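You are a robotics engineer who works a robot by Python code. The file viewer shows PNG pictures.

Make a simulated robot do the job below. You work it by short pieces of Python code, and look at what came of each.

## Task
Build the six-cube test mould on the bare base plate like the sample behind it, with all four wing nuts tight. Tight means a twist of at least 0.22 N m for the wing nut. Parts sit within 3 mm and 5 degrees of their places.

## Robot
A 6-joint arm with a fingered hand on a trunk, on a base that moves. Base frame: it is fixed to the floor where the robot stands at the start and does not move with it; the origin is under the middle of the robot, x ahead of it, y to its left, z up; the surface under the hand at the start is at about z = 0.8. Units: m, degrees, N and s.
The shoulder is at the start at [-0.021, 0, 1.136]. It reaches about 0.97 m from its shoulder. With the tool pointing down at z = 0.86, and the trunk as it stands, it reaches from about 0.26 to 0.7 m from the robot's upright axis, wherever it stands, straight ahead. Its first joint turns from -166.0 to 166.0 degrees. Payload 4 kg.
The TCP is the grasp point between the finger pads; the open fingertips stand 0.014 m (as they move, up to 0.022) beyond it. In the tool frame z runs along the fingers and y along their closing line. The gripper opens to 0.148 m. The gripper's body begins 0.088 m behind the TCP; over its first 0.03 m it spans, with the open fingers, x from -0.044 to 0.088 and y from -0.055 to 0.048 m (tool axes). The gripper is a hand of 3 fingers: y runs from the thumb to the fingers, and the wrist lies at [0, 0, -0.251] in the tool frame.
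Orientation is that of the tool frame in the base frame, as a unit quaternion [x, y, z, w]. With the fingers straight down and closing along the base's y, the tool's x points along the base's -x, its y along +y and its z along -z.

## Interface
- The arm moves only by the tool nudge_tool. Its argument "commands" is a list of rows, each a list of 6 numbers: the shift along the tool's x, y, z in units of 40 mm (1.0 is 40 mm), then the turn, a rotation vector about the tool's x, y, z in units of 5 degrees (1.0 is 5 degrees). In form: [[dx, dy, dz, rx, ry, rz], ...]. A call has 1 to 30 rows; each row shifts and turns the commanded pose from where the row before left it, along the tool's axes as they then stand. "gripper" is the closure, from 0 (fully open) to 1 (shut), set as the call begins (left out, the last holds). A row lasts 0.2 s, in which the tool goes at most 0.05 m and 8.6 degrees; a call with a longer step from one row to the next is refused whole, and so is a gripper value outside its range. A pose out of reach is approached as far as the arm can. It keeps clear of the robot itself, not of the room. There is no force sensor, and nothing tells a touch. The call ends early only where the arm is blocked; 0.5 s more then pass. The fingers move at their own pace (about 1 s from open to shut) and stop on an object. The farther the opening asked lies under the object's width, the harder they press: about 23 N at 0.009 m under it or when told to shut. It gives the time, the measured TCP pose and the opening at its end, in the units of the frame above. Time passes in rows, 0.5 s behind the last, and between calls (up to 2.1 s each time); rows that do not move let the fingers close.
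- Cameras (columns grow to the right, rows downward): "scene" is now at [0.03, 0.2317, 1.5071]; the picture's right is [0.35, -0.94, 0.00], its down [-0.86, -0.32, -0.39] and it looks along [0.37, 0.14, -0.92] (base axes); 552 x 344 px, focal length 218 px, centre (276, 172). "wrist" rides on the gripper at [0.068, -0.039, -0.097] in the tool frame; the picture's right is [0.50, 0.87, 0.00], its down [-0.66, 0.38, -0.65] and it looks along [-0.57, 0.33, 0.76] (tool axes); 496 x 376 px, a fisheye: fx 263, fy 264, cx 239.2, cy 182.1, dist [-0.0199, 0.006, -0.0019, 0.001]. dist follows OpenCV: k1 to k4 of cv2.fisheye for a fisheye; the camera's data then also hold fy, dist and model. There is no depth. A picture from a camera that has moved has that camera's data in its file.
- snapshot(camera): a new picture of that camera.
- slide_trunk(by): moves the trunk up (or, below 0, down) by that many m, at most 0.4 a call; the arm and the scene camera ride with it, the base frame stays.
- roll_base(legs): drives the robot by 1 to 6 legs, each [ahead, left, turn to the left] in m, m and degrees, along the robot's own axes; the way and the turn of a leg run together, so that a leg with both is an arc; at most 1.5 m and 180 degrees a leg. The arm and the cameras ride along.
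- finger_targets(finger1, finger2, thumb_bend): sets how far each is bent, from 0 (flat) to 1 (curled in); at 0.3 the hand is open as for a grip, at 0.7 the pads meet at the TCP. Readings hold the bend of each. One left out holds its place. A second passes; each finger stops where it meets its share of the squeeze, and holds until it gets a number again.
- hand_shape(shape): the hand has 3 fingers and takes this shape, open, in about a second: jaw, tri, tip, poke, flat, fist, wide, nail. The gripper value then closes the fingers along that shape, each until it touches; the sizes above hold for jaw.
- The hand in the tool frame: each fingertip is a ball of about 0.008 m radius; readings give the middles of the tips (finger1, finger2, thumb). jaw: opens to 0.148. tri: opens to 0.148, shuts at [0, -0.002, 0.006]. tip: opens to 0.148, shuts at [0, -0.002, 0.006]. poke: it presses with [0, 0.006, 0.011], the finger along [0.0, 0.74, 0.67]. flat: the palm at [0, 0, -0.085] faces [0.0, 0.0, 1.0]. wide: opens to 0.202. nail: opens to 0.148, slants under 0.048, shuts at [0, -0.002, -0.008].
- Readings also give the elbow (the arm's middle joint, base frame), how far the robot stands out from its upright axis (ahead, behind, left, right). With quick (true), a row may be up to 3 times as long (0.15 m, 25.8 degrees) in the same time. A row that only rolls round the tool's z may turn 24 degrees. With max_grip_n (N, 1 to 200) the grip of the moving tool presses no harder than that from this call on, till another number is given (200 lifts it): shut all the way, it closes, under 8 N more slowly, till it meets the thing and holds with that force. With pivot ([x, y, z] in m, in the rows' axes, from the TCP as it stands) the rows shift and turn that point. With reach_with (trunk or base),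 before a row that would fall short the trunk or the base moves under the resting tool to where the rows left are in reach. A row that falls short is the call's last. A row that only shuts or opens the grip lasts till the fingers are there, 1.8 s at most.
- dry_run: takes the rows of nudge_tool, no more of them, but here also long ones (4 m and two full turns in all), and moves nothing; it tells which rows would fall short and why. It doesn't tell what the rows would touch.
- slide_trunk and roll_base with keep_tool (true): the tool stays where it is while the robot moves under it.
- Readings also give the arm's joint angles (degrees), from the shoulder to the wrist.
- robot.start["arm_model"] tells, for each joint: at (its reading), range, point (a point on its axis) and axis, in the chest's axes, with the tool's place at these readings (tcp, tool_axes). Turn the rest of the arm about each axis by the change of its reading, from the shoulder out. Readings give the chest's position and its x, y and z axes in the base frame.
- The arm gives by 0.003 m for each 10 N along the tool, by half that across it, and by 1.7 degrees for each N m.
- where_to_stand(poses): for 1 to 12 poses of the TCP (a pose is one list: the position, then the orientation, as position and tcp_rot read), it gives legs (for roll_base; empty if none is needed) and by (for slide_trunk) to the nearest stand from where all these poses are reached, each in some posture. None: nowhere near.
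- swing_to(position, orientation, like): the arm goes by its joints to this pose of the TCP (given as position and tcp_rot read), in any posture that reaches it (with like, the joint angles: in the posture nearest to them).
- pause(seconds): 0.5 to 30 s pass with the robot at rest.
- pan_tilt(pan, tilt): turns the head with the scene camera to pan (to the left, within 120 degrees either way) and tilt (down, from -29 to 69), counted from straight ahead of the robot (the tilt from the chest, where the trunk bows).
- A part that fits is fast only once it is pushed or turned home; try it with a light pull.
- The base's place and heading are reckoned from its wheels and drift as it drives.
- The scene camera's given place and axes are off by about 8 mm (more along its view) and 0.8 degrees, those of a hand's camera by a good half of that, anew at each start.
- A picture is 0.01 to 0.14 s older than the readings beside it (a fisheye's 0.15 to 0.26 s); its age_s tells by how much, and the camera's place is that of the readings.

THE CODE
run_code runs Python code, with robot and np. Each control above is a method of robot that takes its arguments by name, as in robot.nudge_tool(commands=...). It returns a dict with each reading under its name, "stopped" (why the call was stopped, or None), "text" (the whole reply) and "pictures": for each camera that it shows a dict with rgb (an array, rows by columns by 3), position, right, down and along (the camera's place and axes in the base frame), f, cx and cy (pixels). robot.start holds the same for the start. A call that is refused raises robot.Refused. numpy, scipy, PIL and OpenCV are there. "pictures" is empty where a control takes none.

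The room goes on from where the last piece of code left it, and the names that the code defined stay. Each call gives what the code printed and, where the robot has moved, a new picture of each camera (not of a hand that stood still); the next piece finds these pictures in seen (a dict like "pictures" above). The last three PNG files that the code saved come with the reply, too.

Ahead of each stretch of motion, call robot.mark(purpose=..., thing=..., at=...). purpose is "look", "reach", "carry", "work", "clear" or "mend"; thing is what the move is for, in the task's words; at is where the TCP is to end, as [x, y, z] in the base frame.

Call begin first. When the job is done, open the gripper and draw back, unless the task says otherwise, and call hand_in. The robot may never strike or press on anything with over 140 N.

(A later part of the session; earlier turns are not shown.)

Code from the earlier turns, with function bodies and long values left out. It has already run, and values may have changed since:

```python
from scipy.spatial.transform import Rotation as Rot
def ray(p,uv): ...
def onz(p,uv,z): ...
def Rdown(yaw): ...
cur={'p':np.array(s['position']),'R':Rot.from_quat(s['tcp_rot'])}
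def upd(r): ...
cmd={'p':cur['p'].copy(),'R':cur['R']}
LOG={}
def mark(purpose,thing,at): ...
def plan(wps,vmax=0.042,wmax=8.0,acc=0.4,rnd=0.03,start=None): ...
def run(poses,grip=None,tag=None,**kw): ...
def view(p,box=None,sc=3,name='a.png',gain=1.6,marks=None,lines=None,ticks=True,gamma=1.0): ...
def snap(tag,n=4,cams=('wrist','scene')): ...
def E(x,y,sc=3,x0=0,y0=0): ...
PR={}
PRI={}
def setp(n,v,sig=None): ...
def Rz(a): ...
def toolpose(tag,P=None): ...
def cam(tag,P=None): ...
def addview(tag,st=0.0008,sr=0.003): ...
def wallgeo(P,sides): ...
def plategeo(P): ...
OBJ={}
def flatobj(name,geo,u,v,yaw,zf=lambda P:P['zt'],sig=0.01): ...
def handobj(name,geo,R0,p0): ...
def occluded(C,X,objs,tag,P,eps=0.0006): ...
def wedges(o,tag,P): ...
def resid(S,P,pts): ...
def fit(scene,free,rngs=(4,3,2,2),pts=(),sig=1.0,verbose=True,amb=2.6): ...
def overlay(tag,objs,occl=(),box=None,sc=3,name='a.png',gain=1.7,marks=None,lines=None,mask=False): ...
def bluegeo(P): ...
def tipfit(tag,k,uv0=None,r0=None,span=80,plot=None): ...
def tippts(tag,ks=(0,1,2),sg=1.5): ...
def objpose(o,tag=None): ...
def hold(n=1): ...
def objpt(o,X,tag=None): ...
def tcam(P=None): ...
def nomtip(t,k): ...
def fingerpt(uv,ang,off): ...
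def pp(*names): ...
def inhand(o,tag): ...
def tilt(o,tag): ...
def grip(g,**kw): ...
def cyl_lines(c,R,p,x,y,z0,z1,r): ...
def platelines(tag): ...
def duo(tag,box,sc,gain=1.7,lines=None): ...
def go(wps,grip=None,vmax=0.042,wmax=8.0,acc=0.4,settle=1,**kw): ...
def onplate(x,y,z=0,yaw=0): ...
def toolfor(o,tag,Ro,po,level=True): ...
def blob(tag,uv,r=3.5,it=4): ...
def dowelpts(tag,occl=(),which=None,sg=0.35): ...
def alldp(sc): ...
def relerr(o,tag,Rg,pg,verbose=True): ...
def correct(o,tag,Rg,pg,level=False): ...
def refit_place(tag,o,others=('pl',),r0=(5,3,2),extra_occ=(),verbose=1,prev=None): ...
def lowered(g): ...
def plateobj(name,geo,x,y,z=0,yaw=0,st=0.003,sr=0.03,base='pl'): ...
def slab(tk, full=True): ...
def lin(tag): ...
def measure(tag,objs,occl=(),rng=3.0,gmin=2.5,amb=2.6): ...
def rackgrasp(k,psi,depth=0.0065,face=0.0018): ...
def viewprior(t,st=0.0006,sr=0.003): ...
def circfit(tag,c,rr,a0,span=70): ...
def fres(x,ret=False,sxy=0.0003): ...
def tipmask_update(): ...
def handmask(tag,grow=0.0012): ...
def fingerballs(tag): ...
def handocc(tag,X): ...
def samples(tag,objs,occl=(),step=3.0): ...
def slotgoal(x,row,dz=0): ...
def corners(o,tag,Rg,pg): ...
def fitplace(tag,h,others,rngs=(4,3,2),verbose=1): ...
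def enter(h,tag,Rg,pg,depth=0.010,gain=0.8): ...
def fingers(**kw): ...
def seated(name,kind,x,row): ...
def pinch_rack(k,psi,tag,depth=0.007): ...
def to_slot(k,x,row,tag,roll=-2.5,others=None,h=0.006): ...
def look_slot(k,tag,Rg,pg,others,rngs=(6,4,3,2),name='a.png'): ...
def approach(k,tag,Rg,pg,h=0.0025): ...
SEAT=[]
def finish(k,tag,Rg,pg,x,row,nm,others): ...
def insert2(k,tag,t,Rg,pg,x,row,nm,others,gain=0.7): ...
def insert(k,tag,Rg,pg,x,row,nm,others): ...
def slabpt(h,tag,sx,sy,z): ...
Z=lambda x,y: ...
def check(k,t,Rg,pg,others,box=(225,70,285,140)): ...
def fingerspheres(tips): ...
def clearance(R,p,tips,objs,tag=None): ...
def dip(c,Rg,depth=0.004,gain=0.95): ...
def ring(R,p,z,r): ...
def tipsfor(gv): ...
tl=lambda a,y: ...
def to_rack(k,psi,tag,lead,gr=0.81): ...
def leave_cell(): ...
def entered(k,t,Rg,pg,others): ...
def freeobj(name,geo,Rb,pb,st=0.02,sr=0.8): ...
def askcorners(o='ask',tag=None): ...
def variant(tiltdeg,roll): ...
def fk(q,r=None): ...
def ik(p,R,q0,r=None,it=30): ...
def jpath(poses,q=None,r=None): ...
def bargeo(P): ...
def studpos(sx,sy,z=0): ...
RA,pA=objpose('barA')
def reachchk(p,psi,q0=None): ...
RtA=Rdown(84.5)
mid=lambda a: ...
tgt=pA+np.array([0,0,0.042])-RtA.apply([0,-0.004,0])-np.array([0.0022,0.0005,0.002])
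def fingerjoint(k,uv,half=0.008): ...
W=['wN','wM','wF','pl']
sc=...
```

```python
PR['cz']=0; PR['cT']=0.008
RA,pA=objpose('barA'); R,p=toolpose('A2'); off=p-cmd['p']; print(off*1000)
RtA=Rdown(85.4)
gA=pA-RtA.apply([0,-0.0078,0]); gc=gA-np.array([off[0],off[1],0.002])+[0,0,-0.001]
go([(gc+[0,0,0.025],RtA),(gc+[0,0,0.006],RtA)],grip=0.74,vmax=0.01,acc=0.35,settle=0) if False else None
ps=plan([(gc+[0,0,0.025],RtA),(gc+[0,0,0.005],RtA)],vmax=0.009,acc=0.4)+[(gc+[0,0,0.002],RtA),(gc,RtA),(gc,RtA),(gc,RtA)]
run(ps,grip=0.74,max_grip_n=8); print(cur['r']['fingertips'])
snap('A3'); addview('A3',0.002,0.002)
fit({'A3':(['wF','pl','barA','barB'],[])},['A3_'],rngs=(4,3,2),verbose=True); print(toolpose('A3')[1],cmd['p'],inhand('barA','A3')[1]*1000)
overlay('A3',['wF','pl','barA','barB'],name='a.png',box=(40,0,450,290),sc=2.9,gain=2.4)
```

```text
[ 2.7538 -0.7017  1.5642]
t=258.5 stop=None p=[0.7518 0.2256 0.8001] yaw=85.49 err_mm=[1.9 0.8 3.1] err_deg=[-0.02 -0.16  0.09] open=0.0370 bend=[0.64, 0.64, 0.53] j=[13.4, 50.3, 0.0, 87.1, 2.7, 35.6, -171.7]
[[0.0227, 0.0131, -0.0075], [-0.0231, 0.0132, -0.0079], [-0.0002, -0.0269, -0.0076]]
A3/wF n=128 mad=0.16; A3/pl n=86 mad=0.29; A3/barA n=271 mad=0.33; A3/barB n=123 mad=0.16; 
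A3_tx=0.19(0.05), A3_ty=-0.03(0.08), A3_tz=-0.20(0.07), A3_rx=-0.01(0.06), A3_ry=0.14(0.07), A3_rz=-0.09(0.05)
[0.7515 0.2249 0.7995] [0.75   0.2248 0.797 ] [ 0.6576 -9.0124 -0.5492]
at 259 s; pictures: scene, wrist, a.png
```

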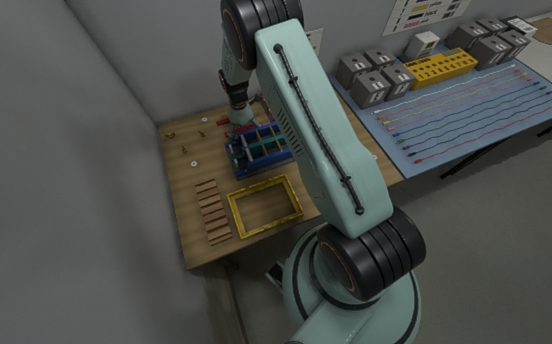

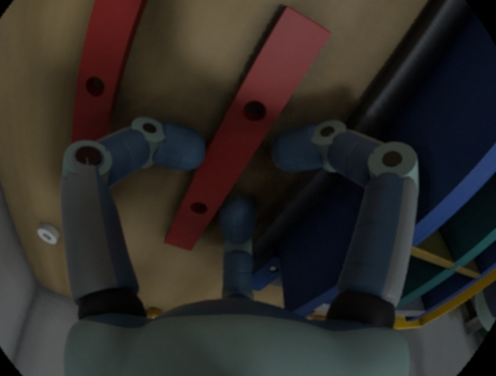

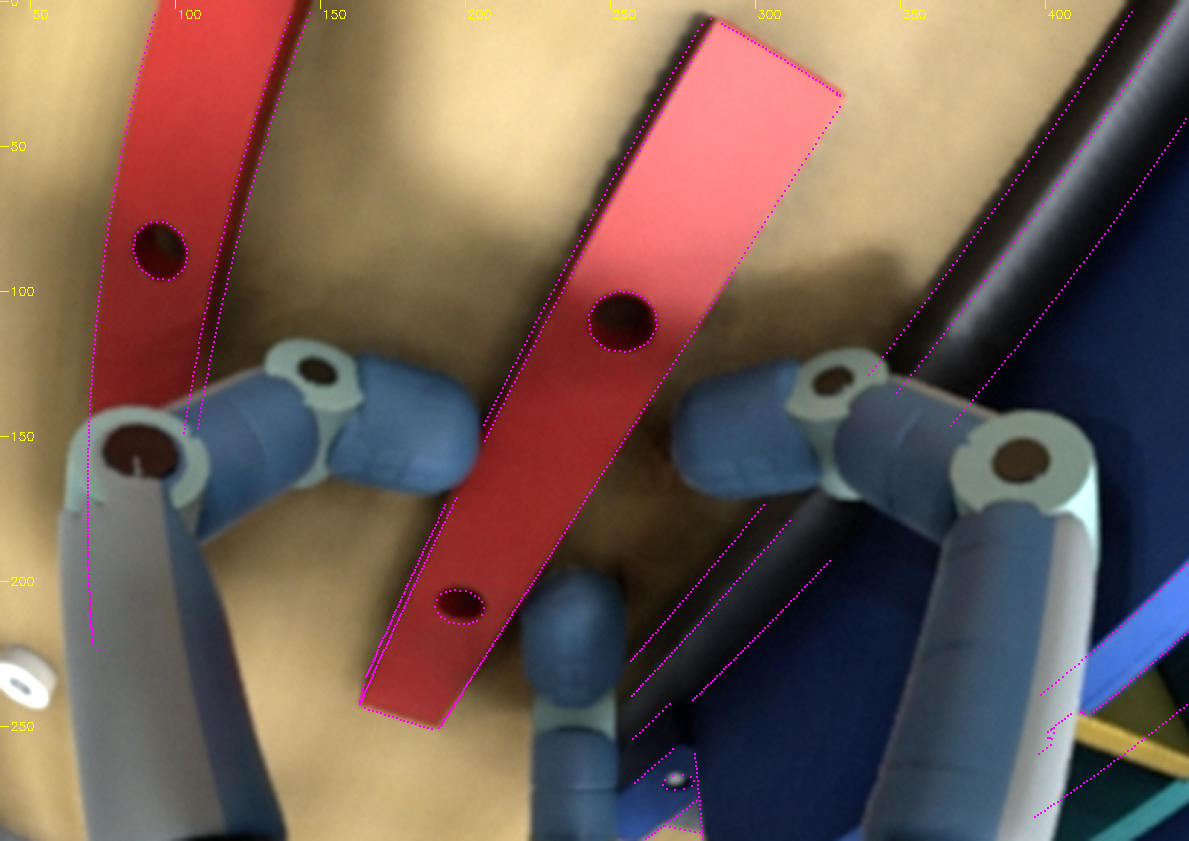

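```python
q=cmd['p']+RtA.apply([0,-0.001,0])+[0,0,-0.0005]
run([(q,RtA)]*7,grip=1.0,max_grip_n=8); print(cur['r']['fingertips'])
gR=onplate(PR['sx'],0,PR['hf'])[1]
mark('carry','red clamp bar',gR)
go([(q+[0.001,0,0.026],RtA)],vmax=0.008,acc=0.4,settle=2); print(cur['r']['fingertips'])
snap('A4'); addview('A4',0.002,0.002)
Rr,pr=inhand('barA','A3'); handobj('hA','bar',Rr,pr+np.array([0,0.001,0]))
for k in 'xyz': PRI['hA_r'+k]=(0,0.1)
fit({'A4':(['hA'],[])},['hA_'],rngs=(10,8,6,4,3,2),verbose=True); tilt('hA','A4')
overlay('A4',['wF','hA'],name='a.png',box=(40,0,450,290),sc=2.9,gain=2.4)
```

```text
t=260.4 stop=None p=[0.7521 0.2257 0.7997] yaw=85.49 err_mm=[1.2 0.9 3.2] err_deg=[ 0.05 -0.25  0.09] open=0.0288 bend=[0.71, 0.73, 0.52] j=[13.3, 50.3, 0.0, 86.9, 2.8, 35.8, -171.7]
[[0.0138, 0.0071, -0.008], [-0.0083, 0.0063, -0.0063], [0.0003, -0.0268, -0.007]]
t=262.1 stop=None p=[0.7541 0.2237 0.8243] yaw=85.49 err_mm=[ 2.1 -1.   1.8] err_deg=[-0.02 -0.16  0.09] open=0.0276 bend=[0.75, 0.76, 0.5] j=[13.5, 47.7, 0.0, 87.2, 2.6, 38.2, -171.6]
[[0.0086, 0.0043, -0.011], [-0.0039, 0.0044, -0.0097], [-0.0004, -0.0291, -0.0081]]
A4/hA n=275 mad=0.18; 
hA_tx=1.04(0.13), hA_rx=11.72(0.78), hA_ty=-14.48(0.12), hA_ry=-11.86(0.30), hA_tz=2.32(0.32), hA_rz=3.44(0.11)
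hA world p [769.1 222.4 822.2] yaw,pitch,roll [ 87.23 -11.29 -12.33] in hand [  1.  -14.5   2.3]
at 262 s; pictures: scene, wrist, a.png
```

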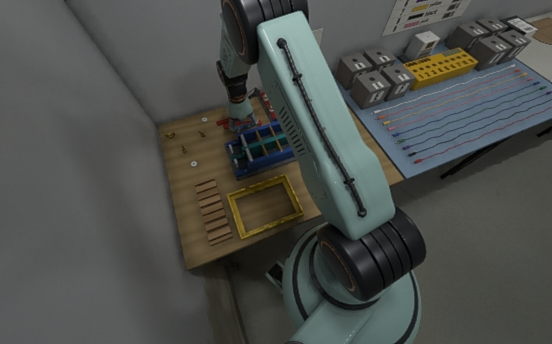

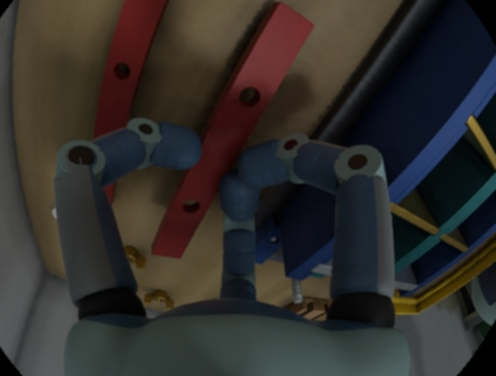

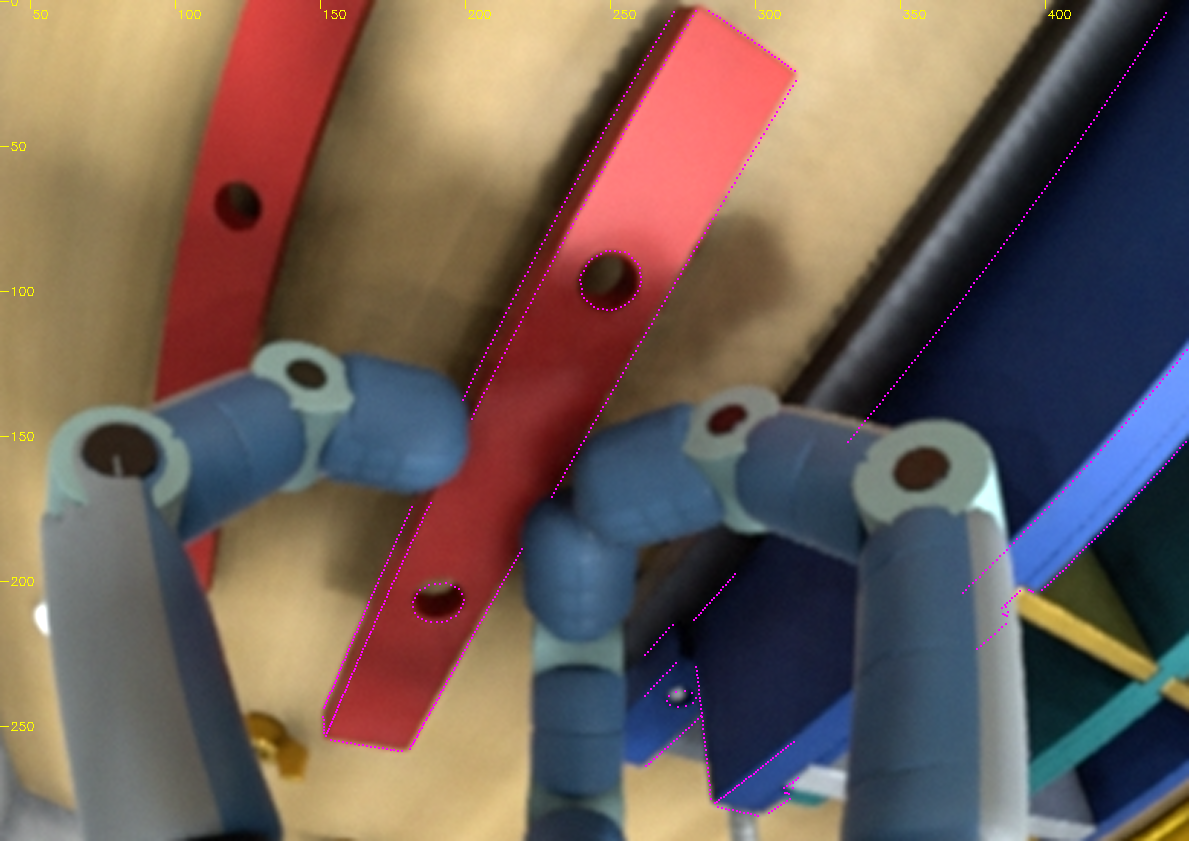

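```python
R,p=toolpose('A4'); Ro,po=objpose('hA','A4')
print('tips in bar frame (x along, y across, z up from its underside)',[(Ro.T@(p+R@np.array(x)-po)*1000).round(1) for x in cur['r']['fingertips']])
print('ends z',[(po+Ro@np.array([s*0.0775,0,0]))[2].round(4) for s in(-1,1)])
a=view(cam('A3'),box=(130,105,340,245),sc=5.5,gain=3.2,name='a.png'); b=view(cam('A4'),box=(130,105,340,245),sc=5.5,gain=3.2,name='b.png')
view(LOG['A4']['scene'],box=(205,80,285,160),sc=11,gain=2.2,name='c.png')
```

```text
tips in bar frame (x along, y across, z up from its underside) [array([-4.3, 15.5, 18.1]), array([ 7.7, 16. , 14.4]), array([  3. , -16.4,   6.7])]
ends z [np.float64(0.807), np.float64(0.8374)]
at 262 s; pictures: a.png, b.png, c.png
```

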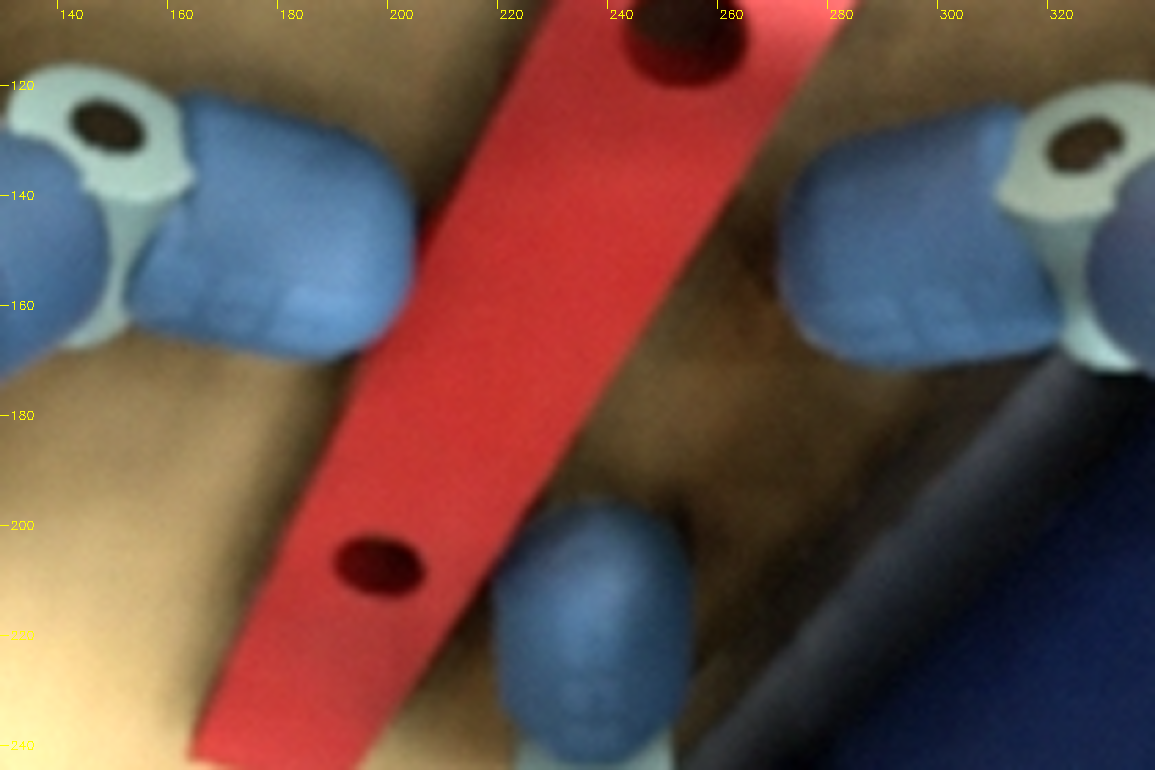

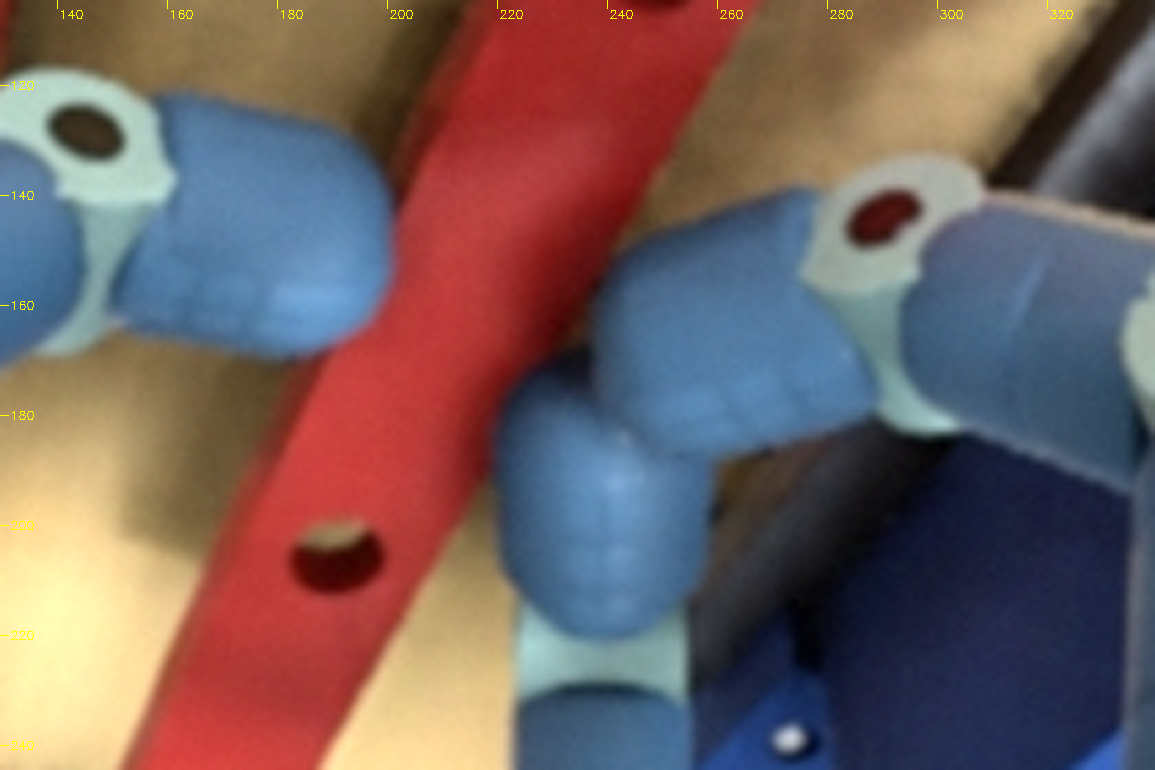

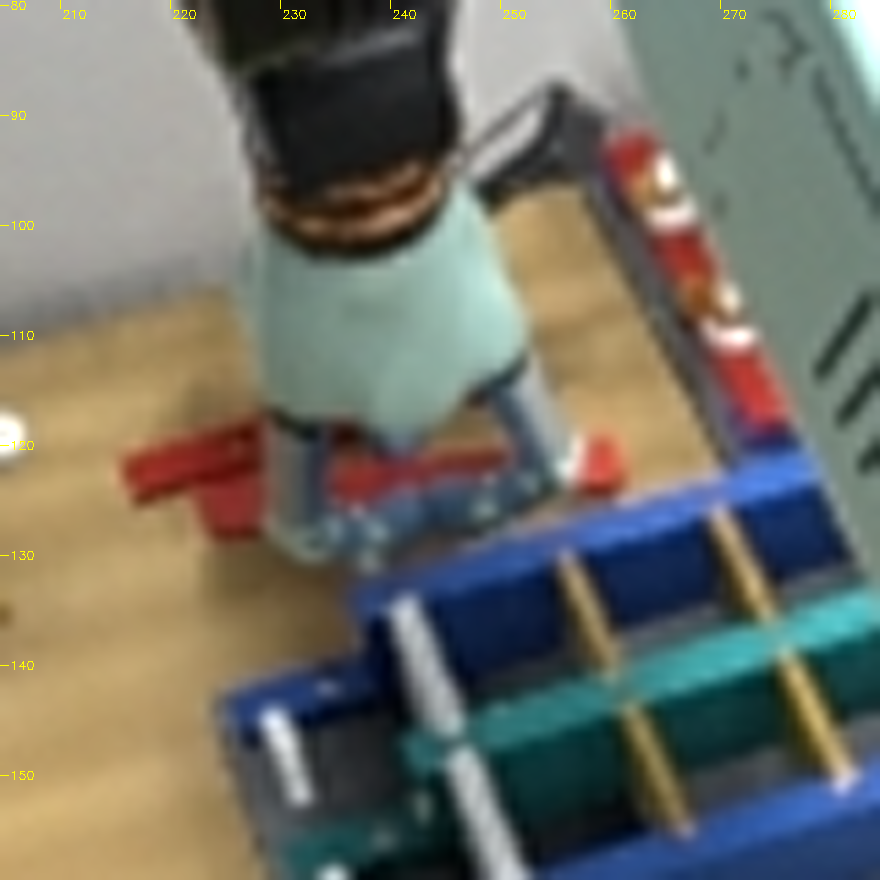

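```python
mark('mend','red clamp bar',cmd['p']-[0,0,0.026])
q2=np.array([cmd['p'][0],cmd['p'][1],0.7958])
go([(q2,RtA)],vmax=0.006,acc=0.4,settle=2); print(cur['r']['fingertips'])
snap('A5'); addview('A5',0.002,0.002)
fit({'A5':(['wF','pl','barB'],[])},['A5_'],rngs=(4,3,2),verbose=1)
PR['hA_rx']=0; PR['hA_ry']=0; PR['hA_tz']=0
fit({'A5':(['hA'],[])},['hA_'],rngs=(10,8,6,4,3,2),verbose=True); tilt('hA','A5')
def tipsin(o,t):
    R,p=toolpose(t); Ro,po=objpose(o,t); print('tips in object frame',[(Ro.T@(p+R@np.array(x)-po)*1000).round(1) for x in LOG[t]['r']['fingertips']])
tipsin('hA','A5')
overlay('A5',['wF','hA'],name='a.png',box=(40,0,450,290),sc=2.9,gain=2.4)
```

```text
t=263.9 stop=None p=[0.7533 0.2238 0.799 ] yaw=85.49 err_mm=[ 1.3 -1.   3.2] err_deg=[-0.05 -0.32  0.09] open=0.0277 bend=[0.75, 0.76, 0.5] j=[13.5, 50.6, 0.0, 86.4, 2.7, 36.0, -171.8]
[[0.0086, 0.0043, -0.011], [-0.0039, 0.0044, -0.0097], [-0.0004, -0.0291, -0.0081]]
A5/wF n=131 mad=0.16; A5/pl n=82 mad=0.21; A5/barB n=117 mad=0.15; 
A5/hA n=254 mad=0.20; 
hA_tx=1.98(0.11), hA_rx=2.29(1.04), hA_ty=-13.37(0.19), hA_ry=0.10(0.25), hA_tz=-0.48(0.31), hA_rz=4.60(0.10)
hA world p [767.9 220.8 799.8] yaw,pitch,roll [84.71  0.13 -2.39] in hand [  2.  -13.4  -0.5]
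tips in object frame [array([-6.9, 17.2, 11.1]), array([ 5.6, 17.5,  9.9]), array([  2.5, -16. ,   7. ])]
at 264 s; pictures: scene, wrist, a.png
```

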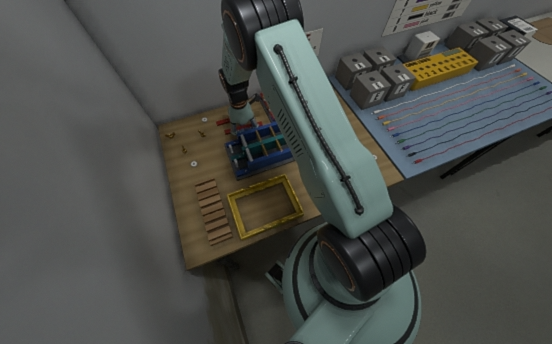

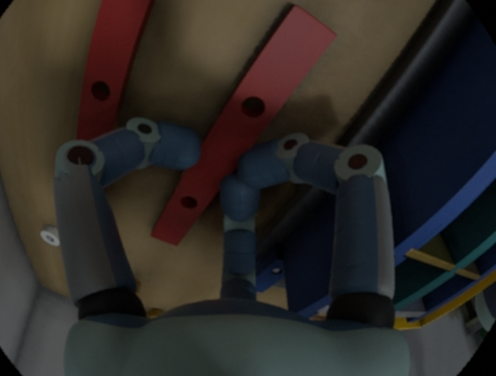

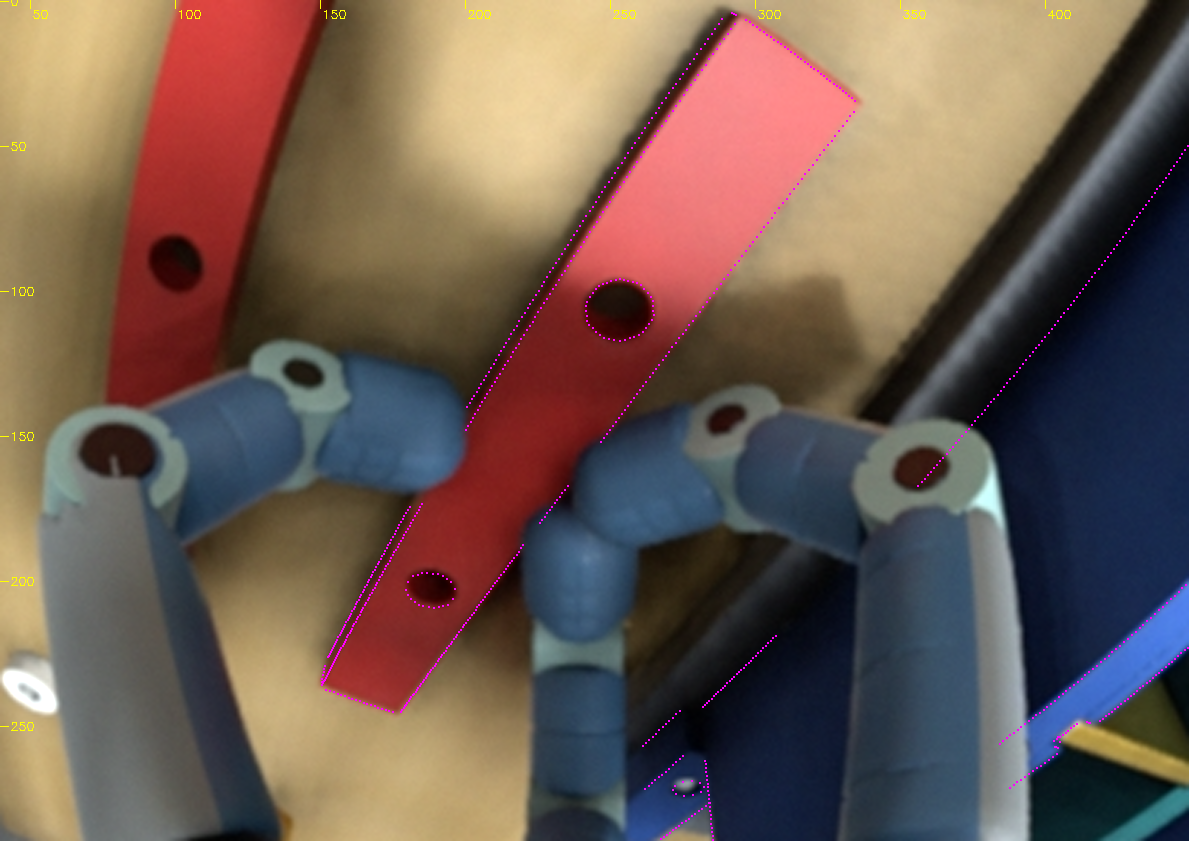

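```python
dR=Rot.from_euler('y',-5,degrees=True); piv=cmd['p']+cmd['R'].apply([0,-0.029,-0.004])
q3=piv+dR.apply(cmd['p']-piv)-[0,0,0.0005]; RtA2=dR*cmd['R']; print(jpath([(q3,RtA2)]).round(1))
go([(q3,RtA2)],vmax=0.003,wmax=1.8,acc=0.5,settle=2); print(cur['r']['fingertips'])
snap('A6'); addview('A6',0.002,0.002)
fit({'A6':(['wF','pl','barB'],[])},['A6_'],rngs=(4,3,2),verbose=1)
fit({'A6':(['hA'],[])},['hA_'],rngs=(8,6,4,3,2),verbose=True); tilt('hA','A6'); tipsin('hA','A6')
overlay('A6',['wF','hA'],name='a.png',box=(40,0,450,290),sc=2.9,gain=2.4)
```

```text
[[  13.3   49.3    0.    91.6    2.3   27.4 -171.1    0. ]]
t=265.2 stop=None p=[0.7536 0.2245 0.7987] yaw=85.58 err_mm=[ 1.2 -0.2  5.9] err_deg=[-0.17 -0.14  0.18] open=0.0277 bend=[0.75, 0.76, 0.5] j=[13.2, 48.9, 0.0, 91.3, 2.0, 28.0, -171.0]
[[0.0086, 0.0043, -0.011], [-0.0039, 0.0044, -0.0097], [-0.0004, -0.0291, -0.0081]]
A6/wF n=114 mad=0.18; A6/pl n=69 mad=0.21; A6/barB n=120 mad=0.10; 
A6/hA n=290 mad=0.29; 
hA_tx=2.28(0.11), hA_rx=-10.28(0.71), hA_ty=-11.70(0.11), hA_ry=-0.22(0.32), hA_tz=-0.29(0.30), hA_rz=5.06(0.08)
hA world p [766.4 221.1 798.5] yaw,pitch,roll [84.32 -0.88  5.44] in hand [  2.3 -11.7  -0.3]
tips in object frame [array([-6.6, 17.6,  7.7]), array([ 5.9, 17.7,  6.3]), array([  3.1, -15.6,  10.8])]
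at 265 s; pictures: scene, wrist, a.png
```

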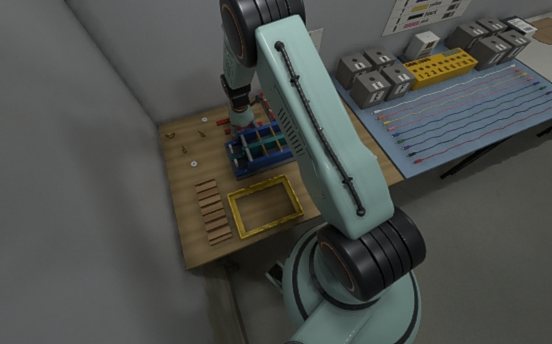

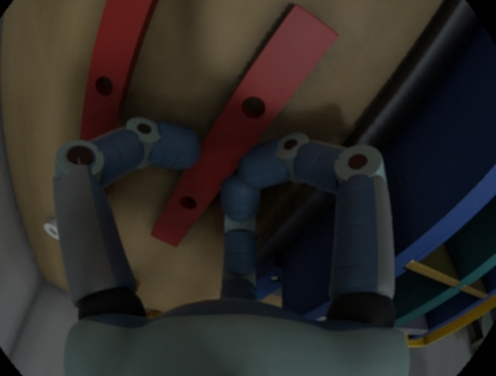

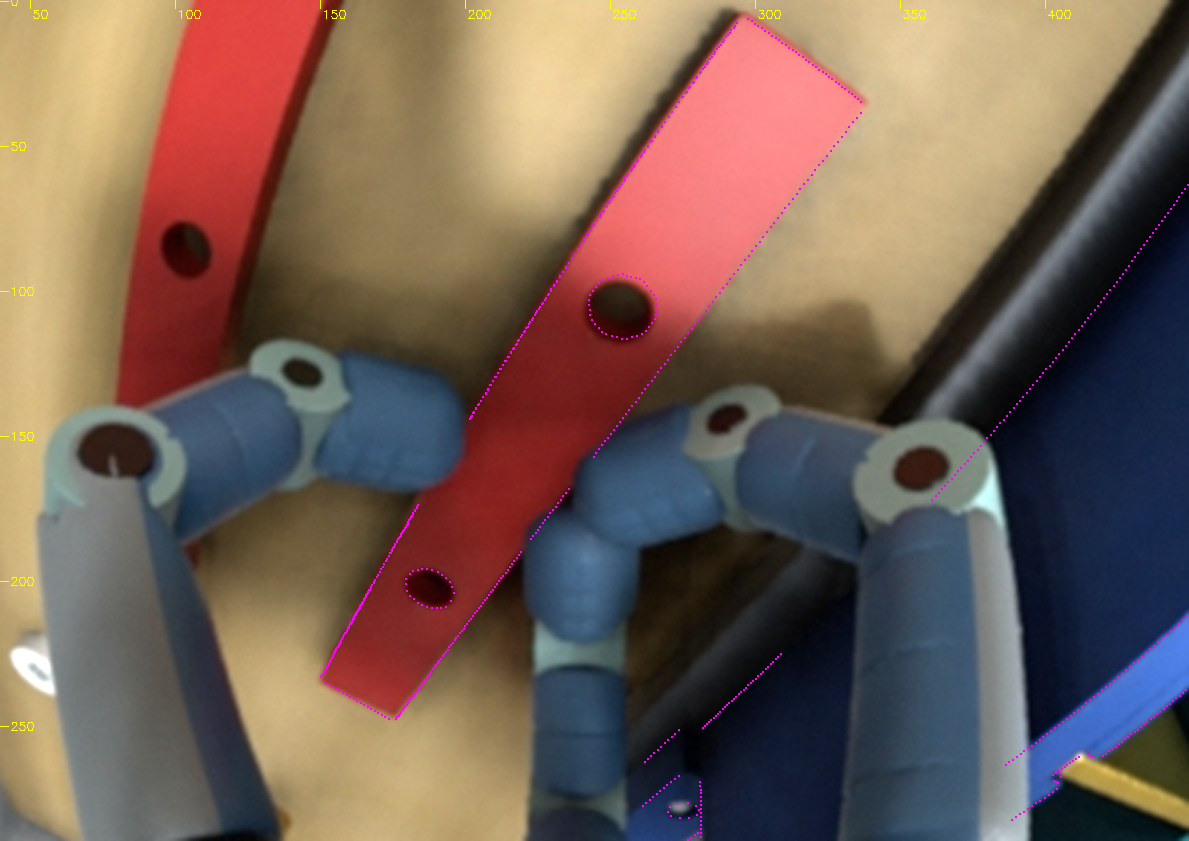

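```python
mark('carry','red clamp bar',gR)
go([(cmd['p']+[0.001,0,0.03],RtA2)],vmax=0.008,acc=0.4,settle=2); print(cur['r']['fingertips'])
snap('A7'); addview('A7',0.002,0.002)
PR['hA_rx']=np.radians(-3); PR['hA_ty']=-0.013
fit({'A7':(['wF','pl','barB'],[])},['A7_'],rngs=(4,3,2),verbose=1)
fit({'A7':(['hA'],[])},['hA_'],rngs=(8,6,4,3,2),verbose=True); tilt('hA','A7'); tipsin('hA','A7')
overlay('A7',['wF','hA'],name='a.png',box=(40,0,450,290),sc=2.9,gain=2.4)
```

```text
t=266.9 stop=None p=[0.7563 0.224  0.8252] yaw=85.58 err_mm=[ 2.9 -0.8  2.4] err_deg=[-0.08 -0.07  0.19] open=0.0271 bend=[0.75, 0.76, 0.5] j=[13.4, 45.7, 0.0, 92.1, 1.9, 30.5, -171.0]
[[0.0086, 0.0043, -0.011], [-0.0037, 0.0034, -0.0096], [-0.0004, -0.0291, -0.0081]]
A7/wF n=184 mad=0.28; A7/pl n=108 mad=0.20; A7/barB n=114 mad=0.10; 
A7/hA n=259 mad=0.18; 
hA_tx=0.97(0.13), hA_rx=9.36(0.84), hA_ty=-14.09(0.13), hA_ry=-11.74(0.32), hA_tz=1.94(0.33), hA_rz=4.47(0.11)
hA world p [770.1 221.8 823.6] yaw,pitch,roll [ 86.9  -11.62 -14.87] in hand [  1.  -14.1   1.9]
tips in object frame [array([-4.8, 15.8, 17.1]), array([ 7. , 15.5, 13.2]), array([  3.2, -16.4,   6.9])]
at 267 s; pictures: scene, wrist, a.png
```

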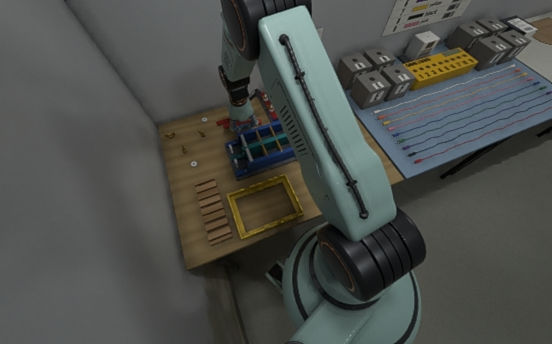

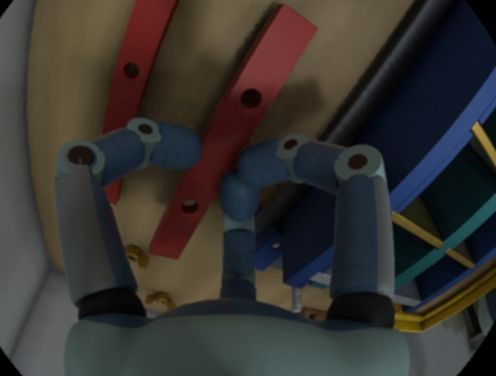

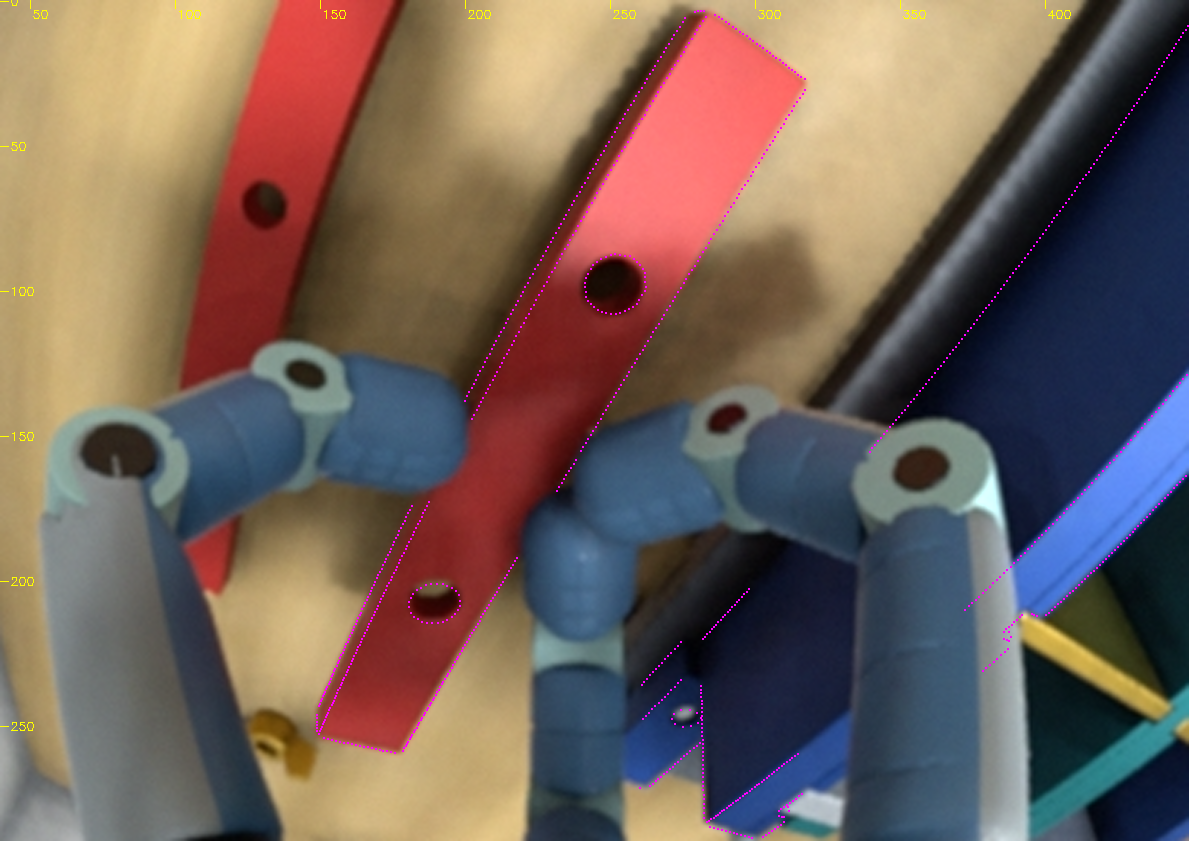

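```python
Ro,po=objpose('hA','A7')
pt,Rt=correct('hA','A7',Rz(np.radians(78)),po+[0.004,0,0.012],level=True)
ps=plan([(pt,Rt)],vmax=0.005,wmax=3.5,acc=0.3); print(jpath(ps).round(0)[[0,-1]])
run(ps+[ps[-1]]*2); print(cur['r']['fingertips'])
snap('A8'); addview('A8',0.002,0.002)
fit({'A8':(['wF','pl','barB'],[])},['A8_'],rngs=(4,3,2),verbose=1)
fit({'A8':(['hA'],[])},['hA_'],rngs=(8,6,4,3,2),verbose=True); tilt('hA','A8'); tipsin('hA','A8')
overlay('A8',['wF','hA'],name='a.png',box=(40,0,450,290),sc=2.9,gain=2.4)
```

```text
[[  13.   46.    0.   92.    1.   31. -170.    0.]
 [  10.   55.    0.   70.   -7.   62. -156.    0.]]
t=269.4 stop=None p=[0.7598 0.2269 0.8405] yaw=77.60 err_mm=[1.3 0.  2.4] err_deg=[-0.06 -0.36  0.08] open=0.0226 bend=[0.74, 0.75, 0.5] j=[10.3, 54.7, 0.0, 69.5, -6.7, 62.0, -155.9]
[[0.0064, 0.0028, -0.0071], [-0.0062, 0.0009, -0.0068], [-0.0004, -0.0291, -0.0081]]
A8/wF n=190 mad=0.24; A8/pl n=136 mad=0.18; A8/barB n=114 mad=0.50; 
A8/hA n=155 mad=0.63; 
hA_tx=-2.74(0.56), hA_rx=12.81(1.47), hA_ty=-10.79(0.44), hA_ry=-28.90(1.18), hA_tz=12.19(1.34), hA_rz=6.37(0.53)
hA world p [769.2 225.8 825.9] yaw,pitch,roll [ 75.7  -17.06  -3.97] in hand [ -2.7 -10.8  12.2]
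tips in object frame [array([ 1.4,  8.1, 23.9]), array([12.3,  7.6, 17.3]), array([  7.3, -22.4,  14.1])]
at 271 s; pictures: scene, wrist, a.png
```

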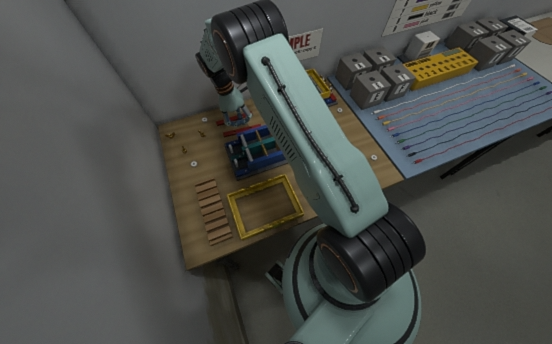

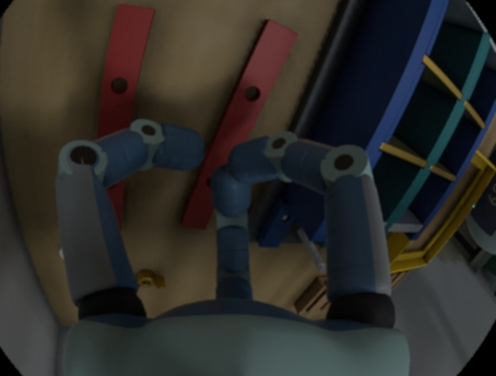

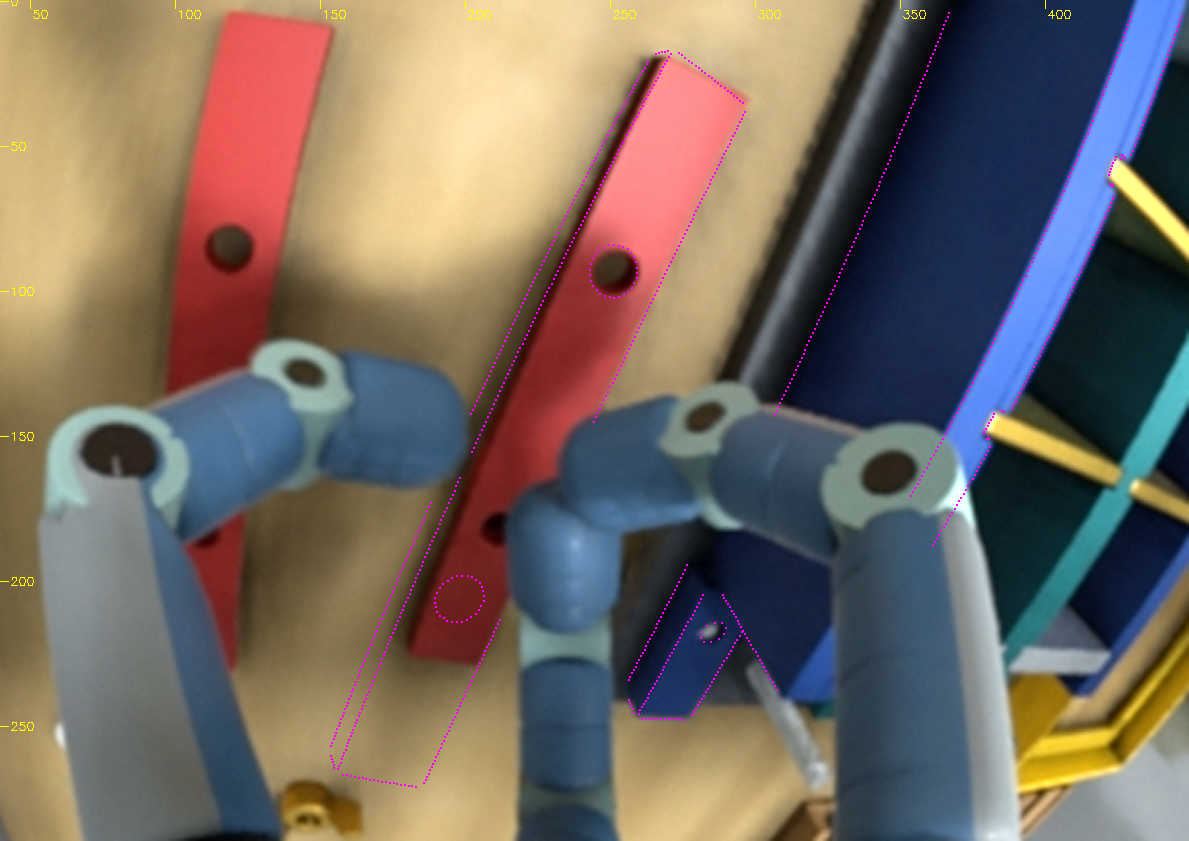

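```python
c8=cam('A8'); a=onz(c8,E(613,272,2.9,40,0),0.808); b=onz(c8,E(497,528,2.9,40,0),0.808); m=(a+b)/2; print(a,b,np.linalg.norm(a-b))
setp('barA_u',m[0],0.005); setp('barA_v',m[1],0.005); setp('barA_a',np.arctan2(*(b-a)[[1,0]]),0.1)
fit({'A8':(['barA'],['wF'])},['barA_'],rngs=(5,3,2),verbose=True)
mark('mend','red clamp bar',objpose('barA')[1]+[0,0,0.014])
fingers(finger1=0.62,finger2=0.62,thumb_bend=0.53)
snap('A9'); addview('A9',0.002,0.002)
fit({'A9':(['wF','pl','barB'],[])},['A9_'],rngs=(4,3,2),verbose=1)
fit({'A9':(['barA'],['wF'])},['barA_'],rngs=(4,3,2),verbose=True)
overlay('A9',['wF','barA','barB'],name='a.png',box=(40,0,450,290),sc=2.9,gain=2.4)
```

```text
[0.7541 0.1963 0.808 ] [0.761  0.2614 0.808 ] 0.06546142241211242
A8/barA n=187 mad=0.19; 
barA_u=756.94(0.09), barA_v=229.11(0.28), barA_a=84.16(0.12)
t=272.9 stop=None p=[0.7597 0.2268 0.8405] yaw=77.60 err_mm=[ 1.3 -0.1  2.4] err_deg=[-0.06 -0.36  0.08] open=0.0232 bend=[0.68, 0.68, 0.53] j=[10.3, 54.7, 0.0, 69.5, -6.7, 61.9, -155.9]
[[0.0139, 0.0088, 0.0001], [-0.0126, 0.0081, -0.0003], [0.0003, -0.0282, -0.0049]]
A9/wF n=190 mad=0.24; A9/pl n=137 mad=0.21; A9/barB n=111 mad=0.47; 
A9/barA n=226 mad=0.24; 
barA_u=756.97(0.08), barA_v=228.92(0.26), barA_a=84.09(0.10)
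at 273 s; pictures: scene, wrist, a.png
```

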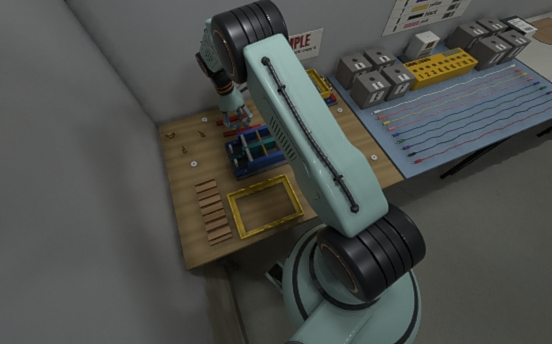

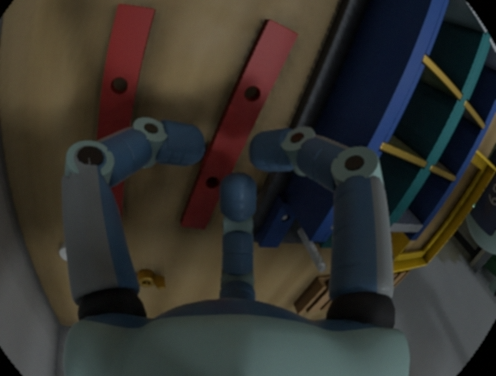

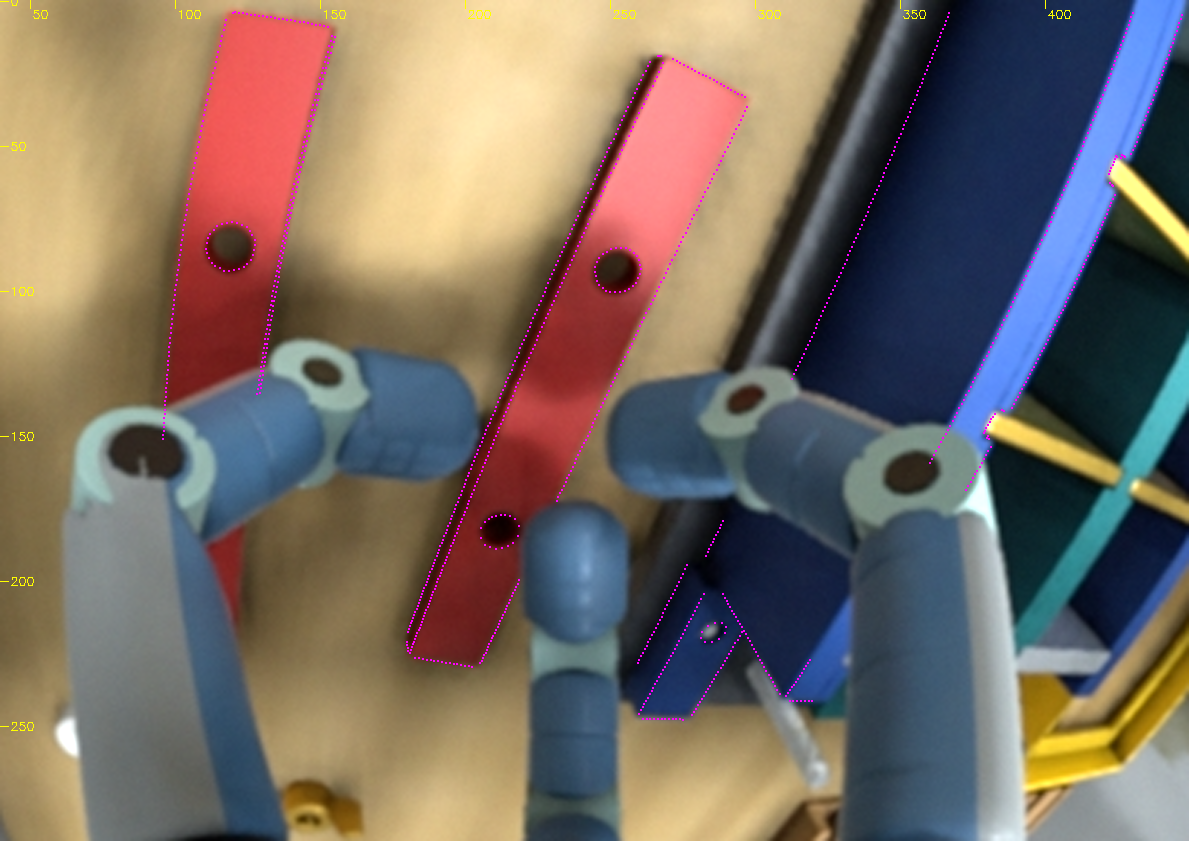

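```python
r=robot.snapshot(camera='wrist'); print({k:v for k,v in r.items() if k not in('pictures',)})
view(r['pictures']['wrist'],box=(40,0,450,290),sc=2.9,gain=2.4)
```

```text
{'stopped': None, 'text': 'taken', 'taken': ''}
at 273 s; pictures: a.png
```

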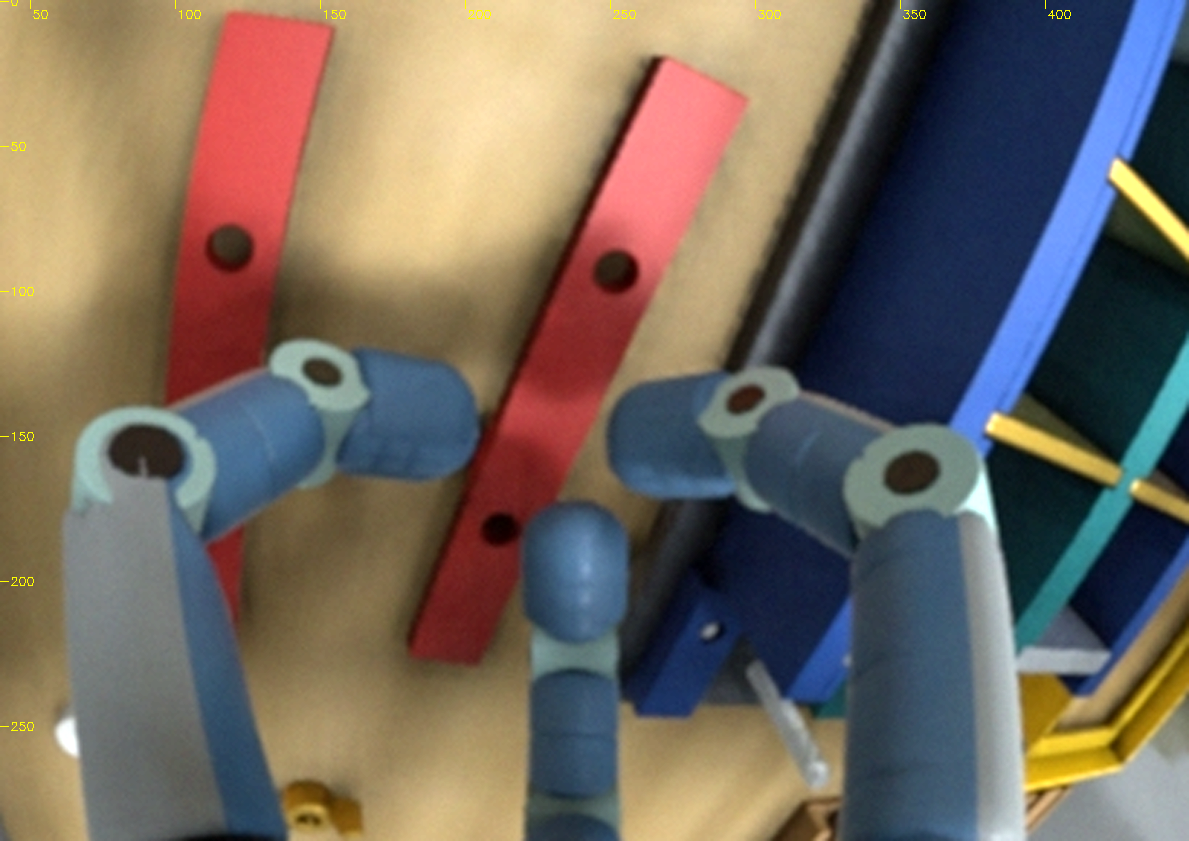

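```python
RA,pA=objpose('barA'); RtA=Rdown(np.degrees(PR['barA_a']))
gA=pA-RtA.apply([0,-0.0055,0])+[0,0,0.0135]; offA=np.array([0.0017,0.0,0.002])
go([(gA+[0.006,0,0.075],RtA)],vmax=0.015,wmax=5,acc=0.4,settle=0)
r=robot.hand_shape(shape='jaw'); upd(r)
p0=cmd['p'].copy()
go([(p0+[-0.001,0,-0.004],RtA),(gA-offA+[0,0,0.022],RtA)],grip=0.72,vmax=0.012,acc=0.2,settle=2,max_grip_n=14); print(cur['r']['fingertips'])
snap('A10'); addview('A10',0.002,0.002)
fit({'A10':(['wF','pl','barB','barA'],[])},['A10_'],rngs=(4,3,2),verbose=1)
fit({'A10':(['barA'],['wF'])},['barA_'],rngs=(3,2),verbose=True); tipsin('barA','A10'); print(toolpose('A10')[1]-cmd['p'])
overlay('A10',['wF','barA','barB'],name='a.png',box=(40,0,450,290),sc=2.9,gain=2.4)
```

```text
t=274.4 stop=None p=[0.7583 0.2293 0.8913] yaw=84.04 err_mm=[ 0.8 -0.2  2.8] err_deg=[-0.02 -0.16 -0.06] open=0.0395 bend=[0.62, 0.62, 0.53] j=[13.4, 41.4, 0.0, 86.7, 2.2, 45.0, -169.6]
t=277.8 stop=None p=[0.7512 0.2281 0.8351] yaw=84.04 err_mm=[ 1.4 -1.4  1.6] err_deg=[-0.   -0.   -0.06] open=0.0404 bend=[0.59, 0.59, 0.59] j=[13.1, 46.2, 0.0, 87.8, 2.5, 39.0, -169.6]
[[0.0239, 0.0141, 0.0067], [-0.0236, 0.0133, 0.006], [0.0, -0.0293, 0.006]]
A10/wF n=198 mad=0.30; A10/pl n=92 mad=0.29; A10/barB n=124 mad=0.16; A10/barA n=239 mad=0.38; 
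A10/barA n=237 mad=0.36; 
barA_u=757.12(0.11), barA_v=228.97(0.18), barA_a=83.93(0.12)
tips in object frame [array([-24.2,  19. ,  29.2]), array([23.3, 18.2, 30. ]), array([ -0.2, -24.4,  30. ])]
[ 0.0024 -0.0003  0.0025]
at 278 s; pictures: scene, wrist, a.png
```

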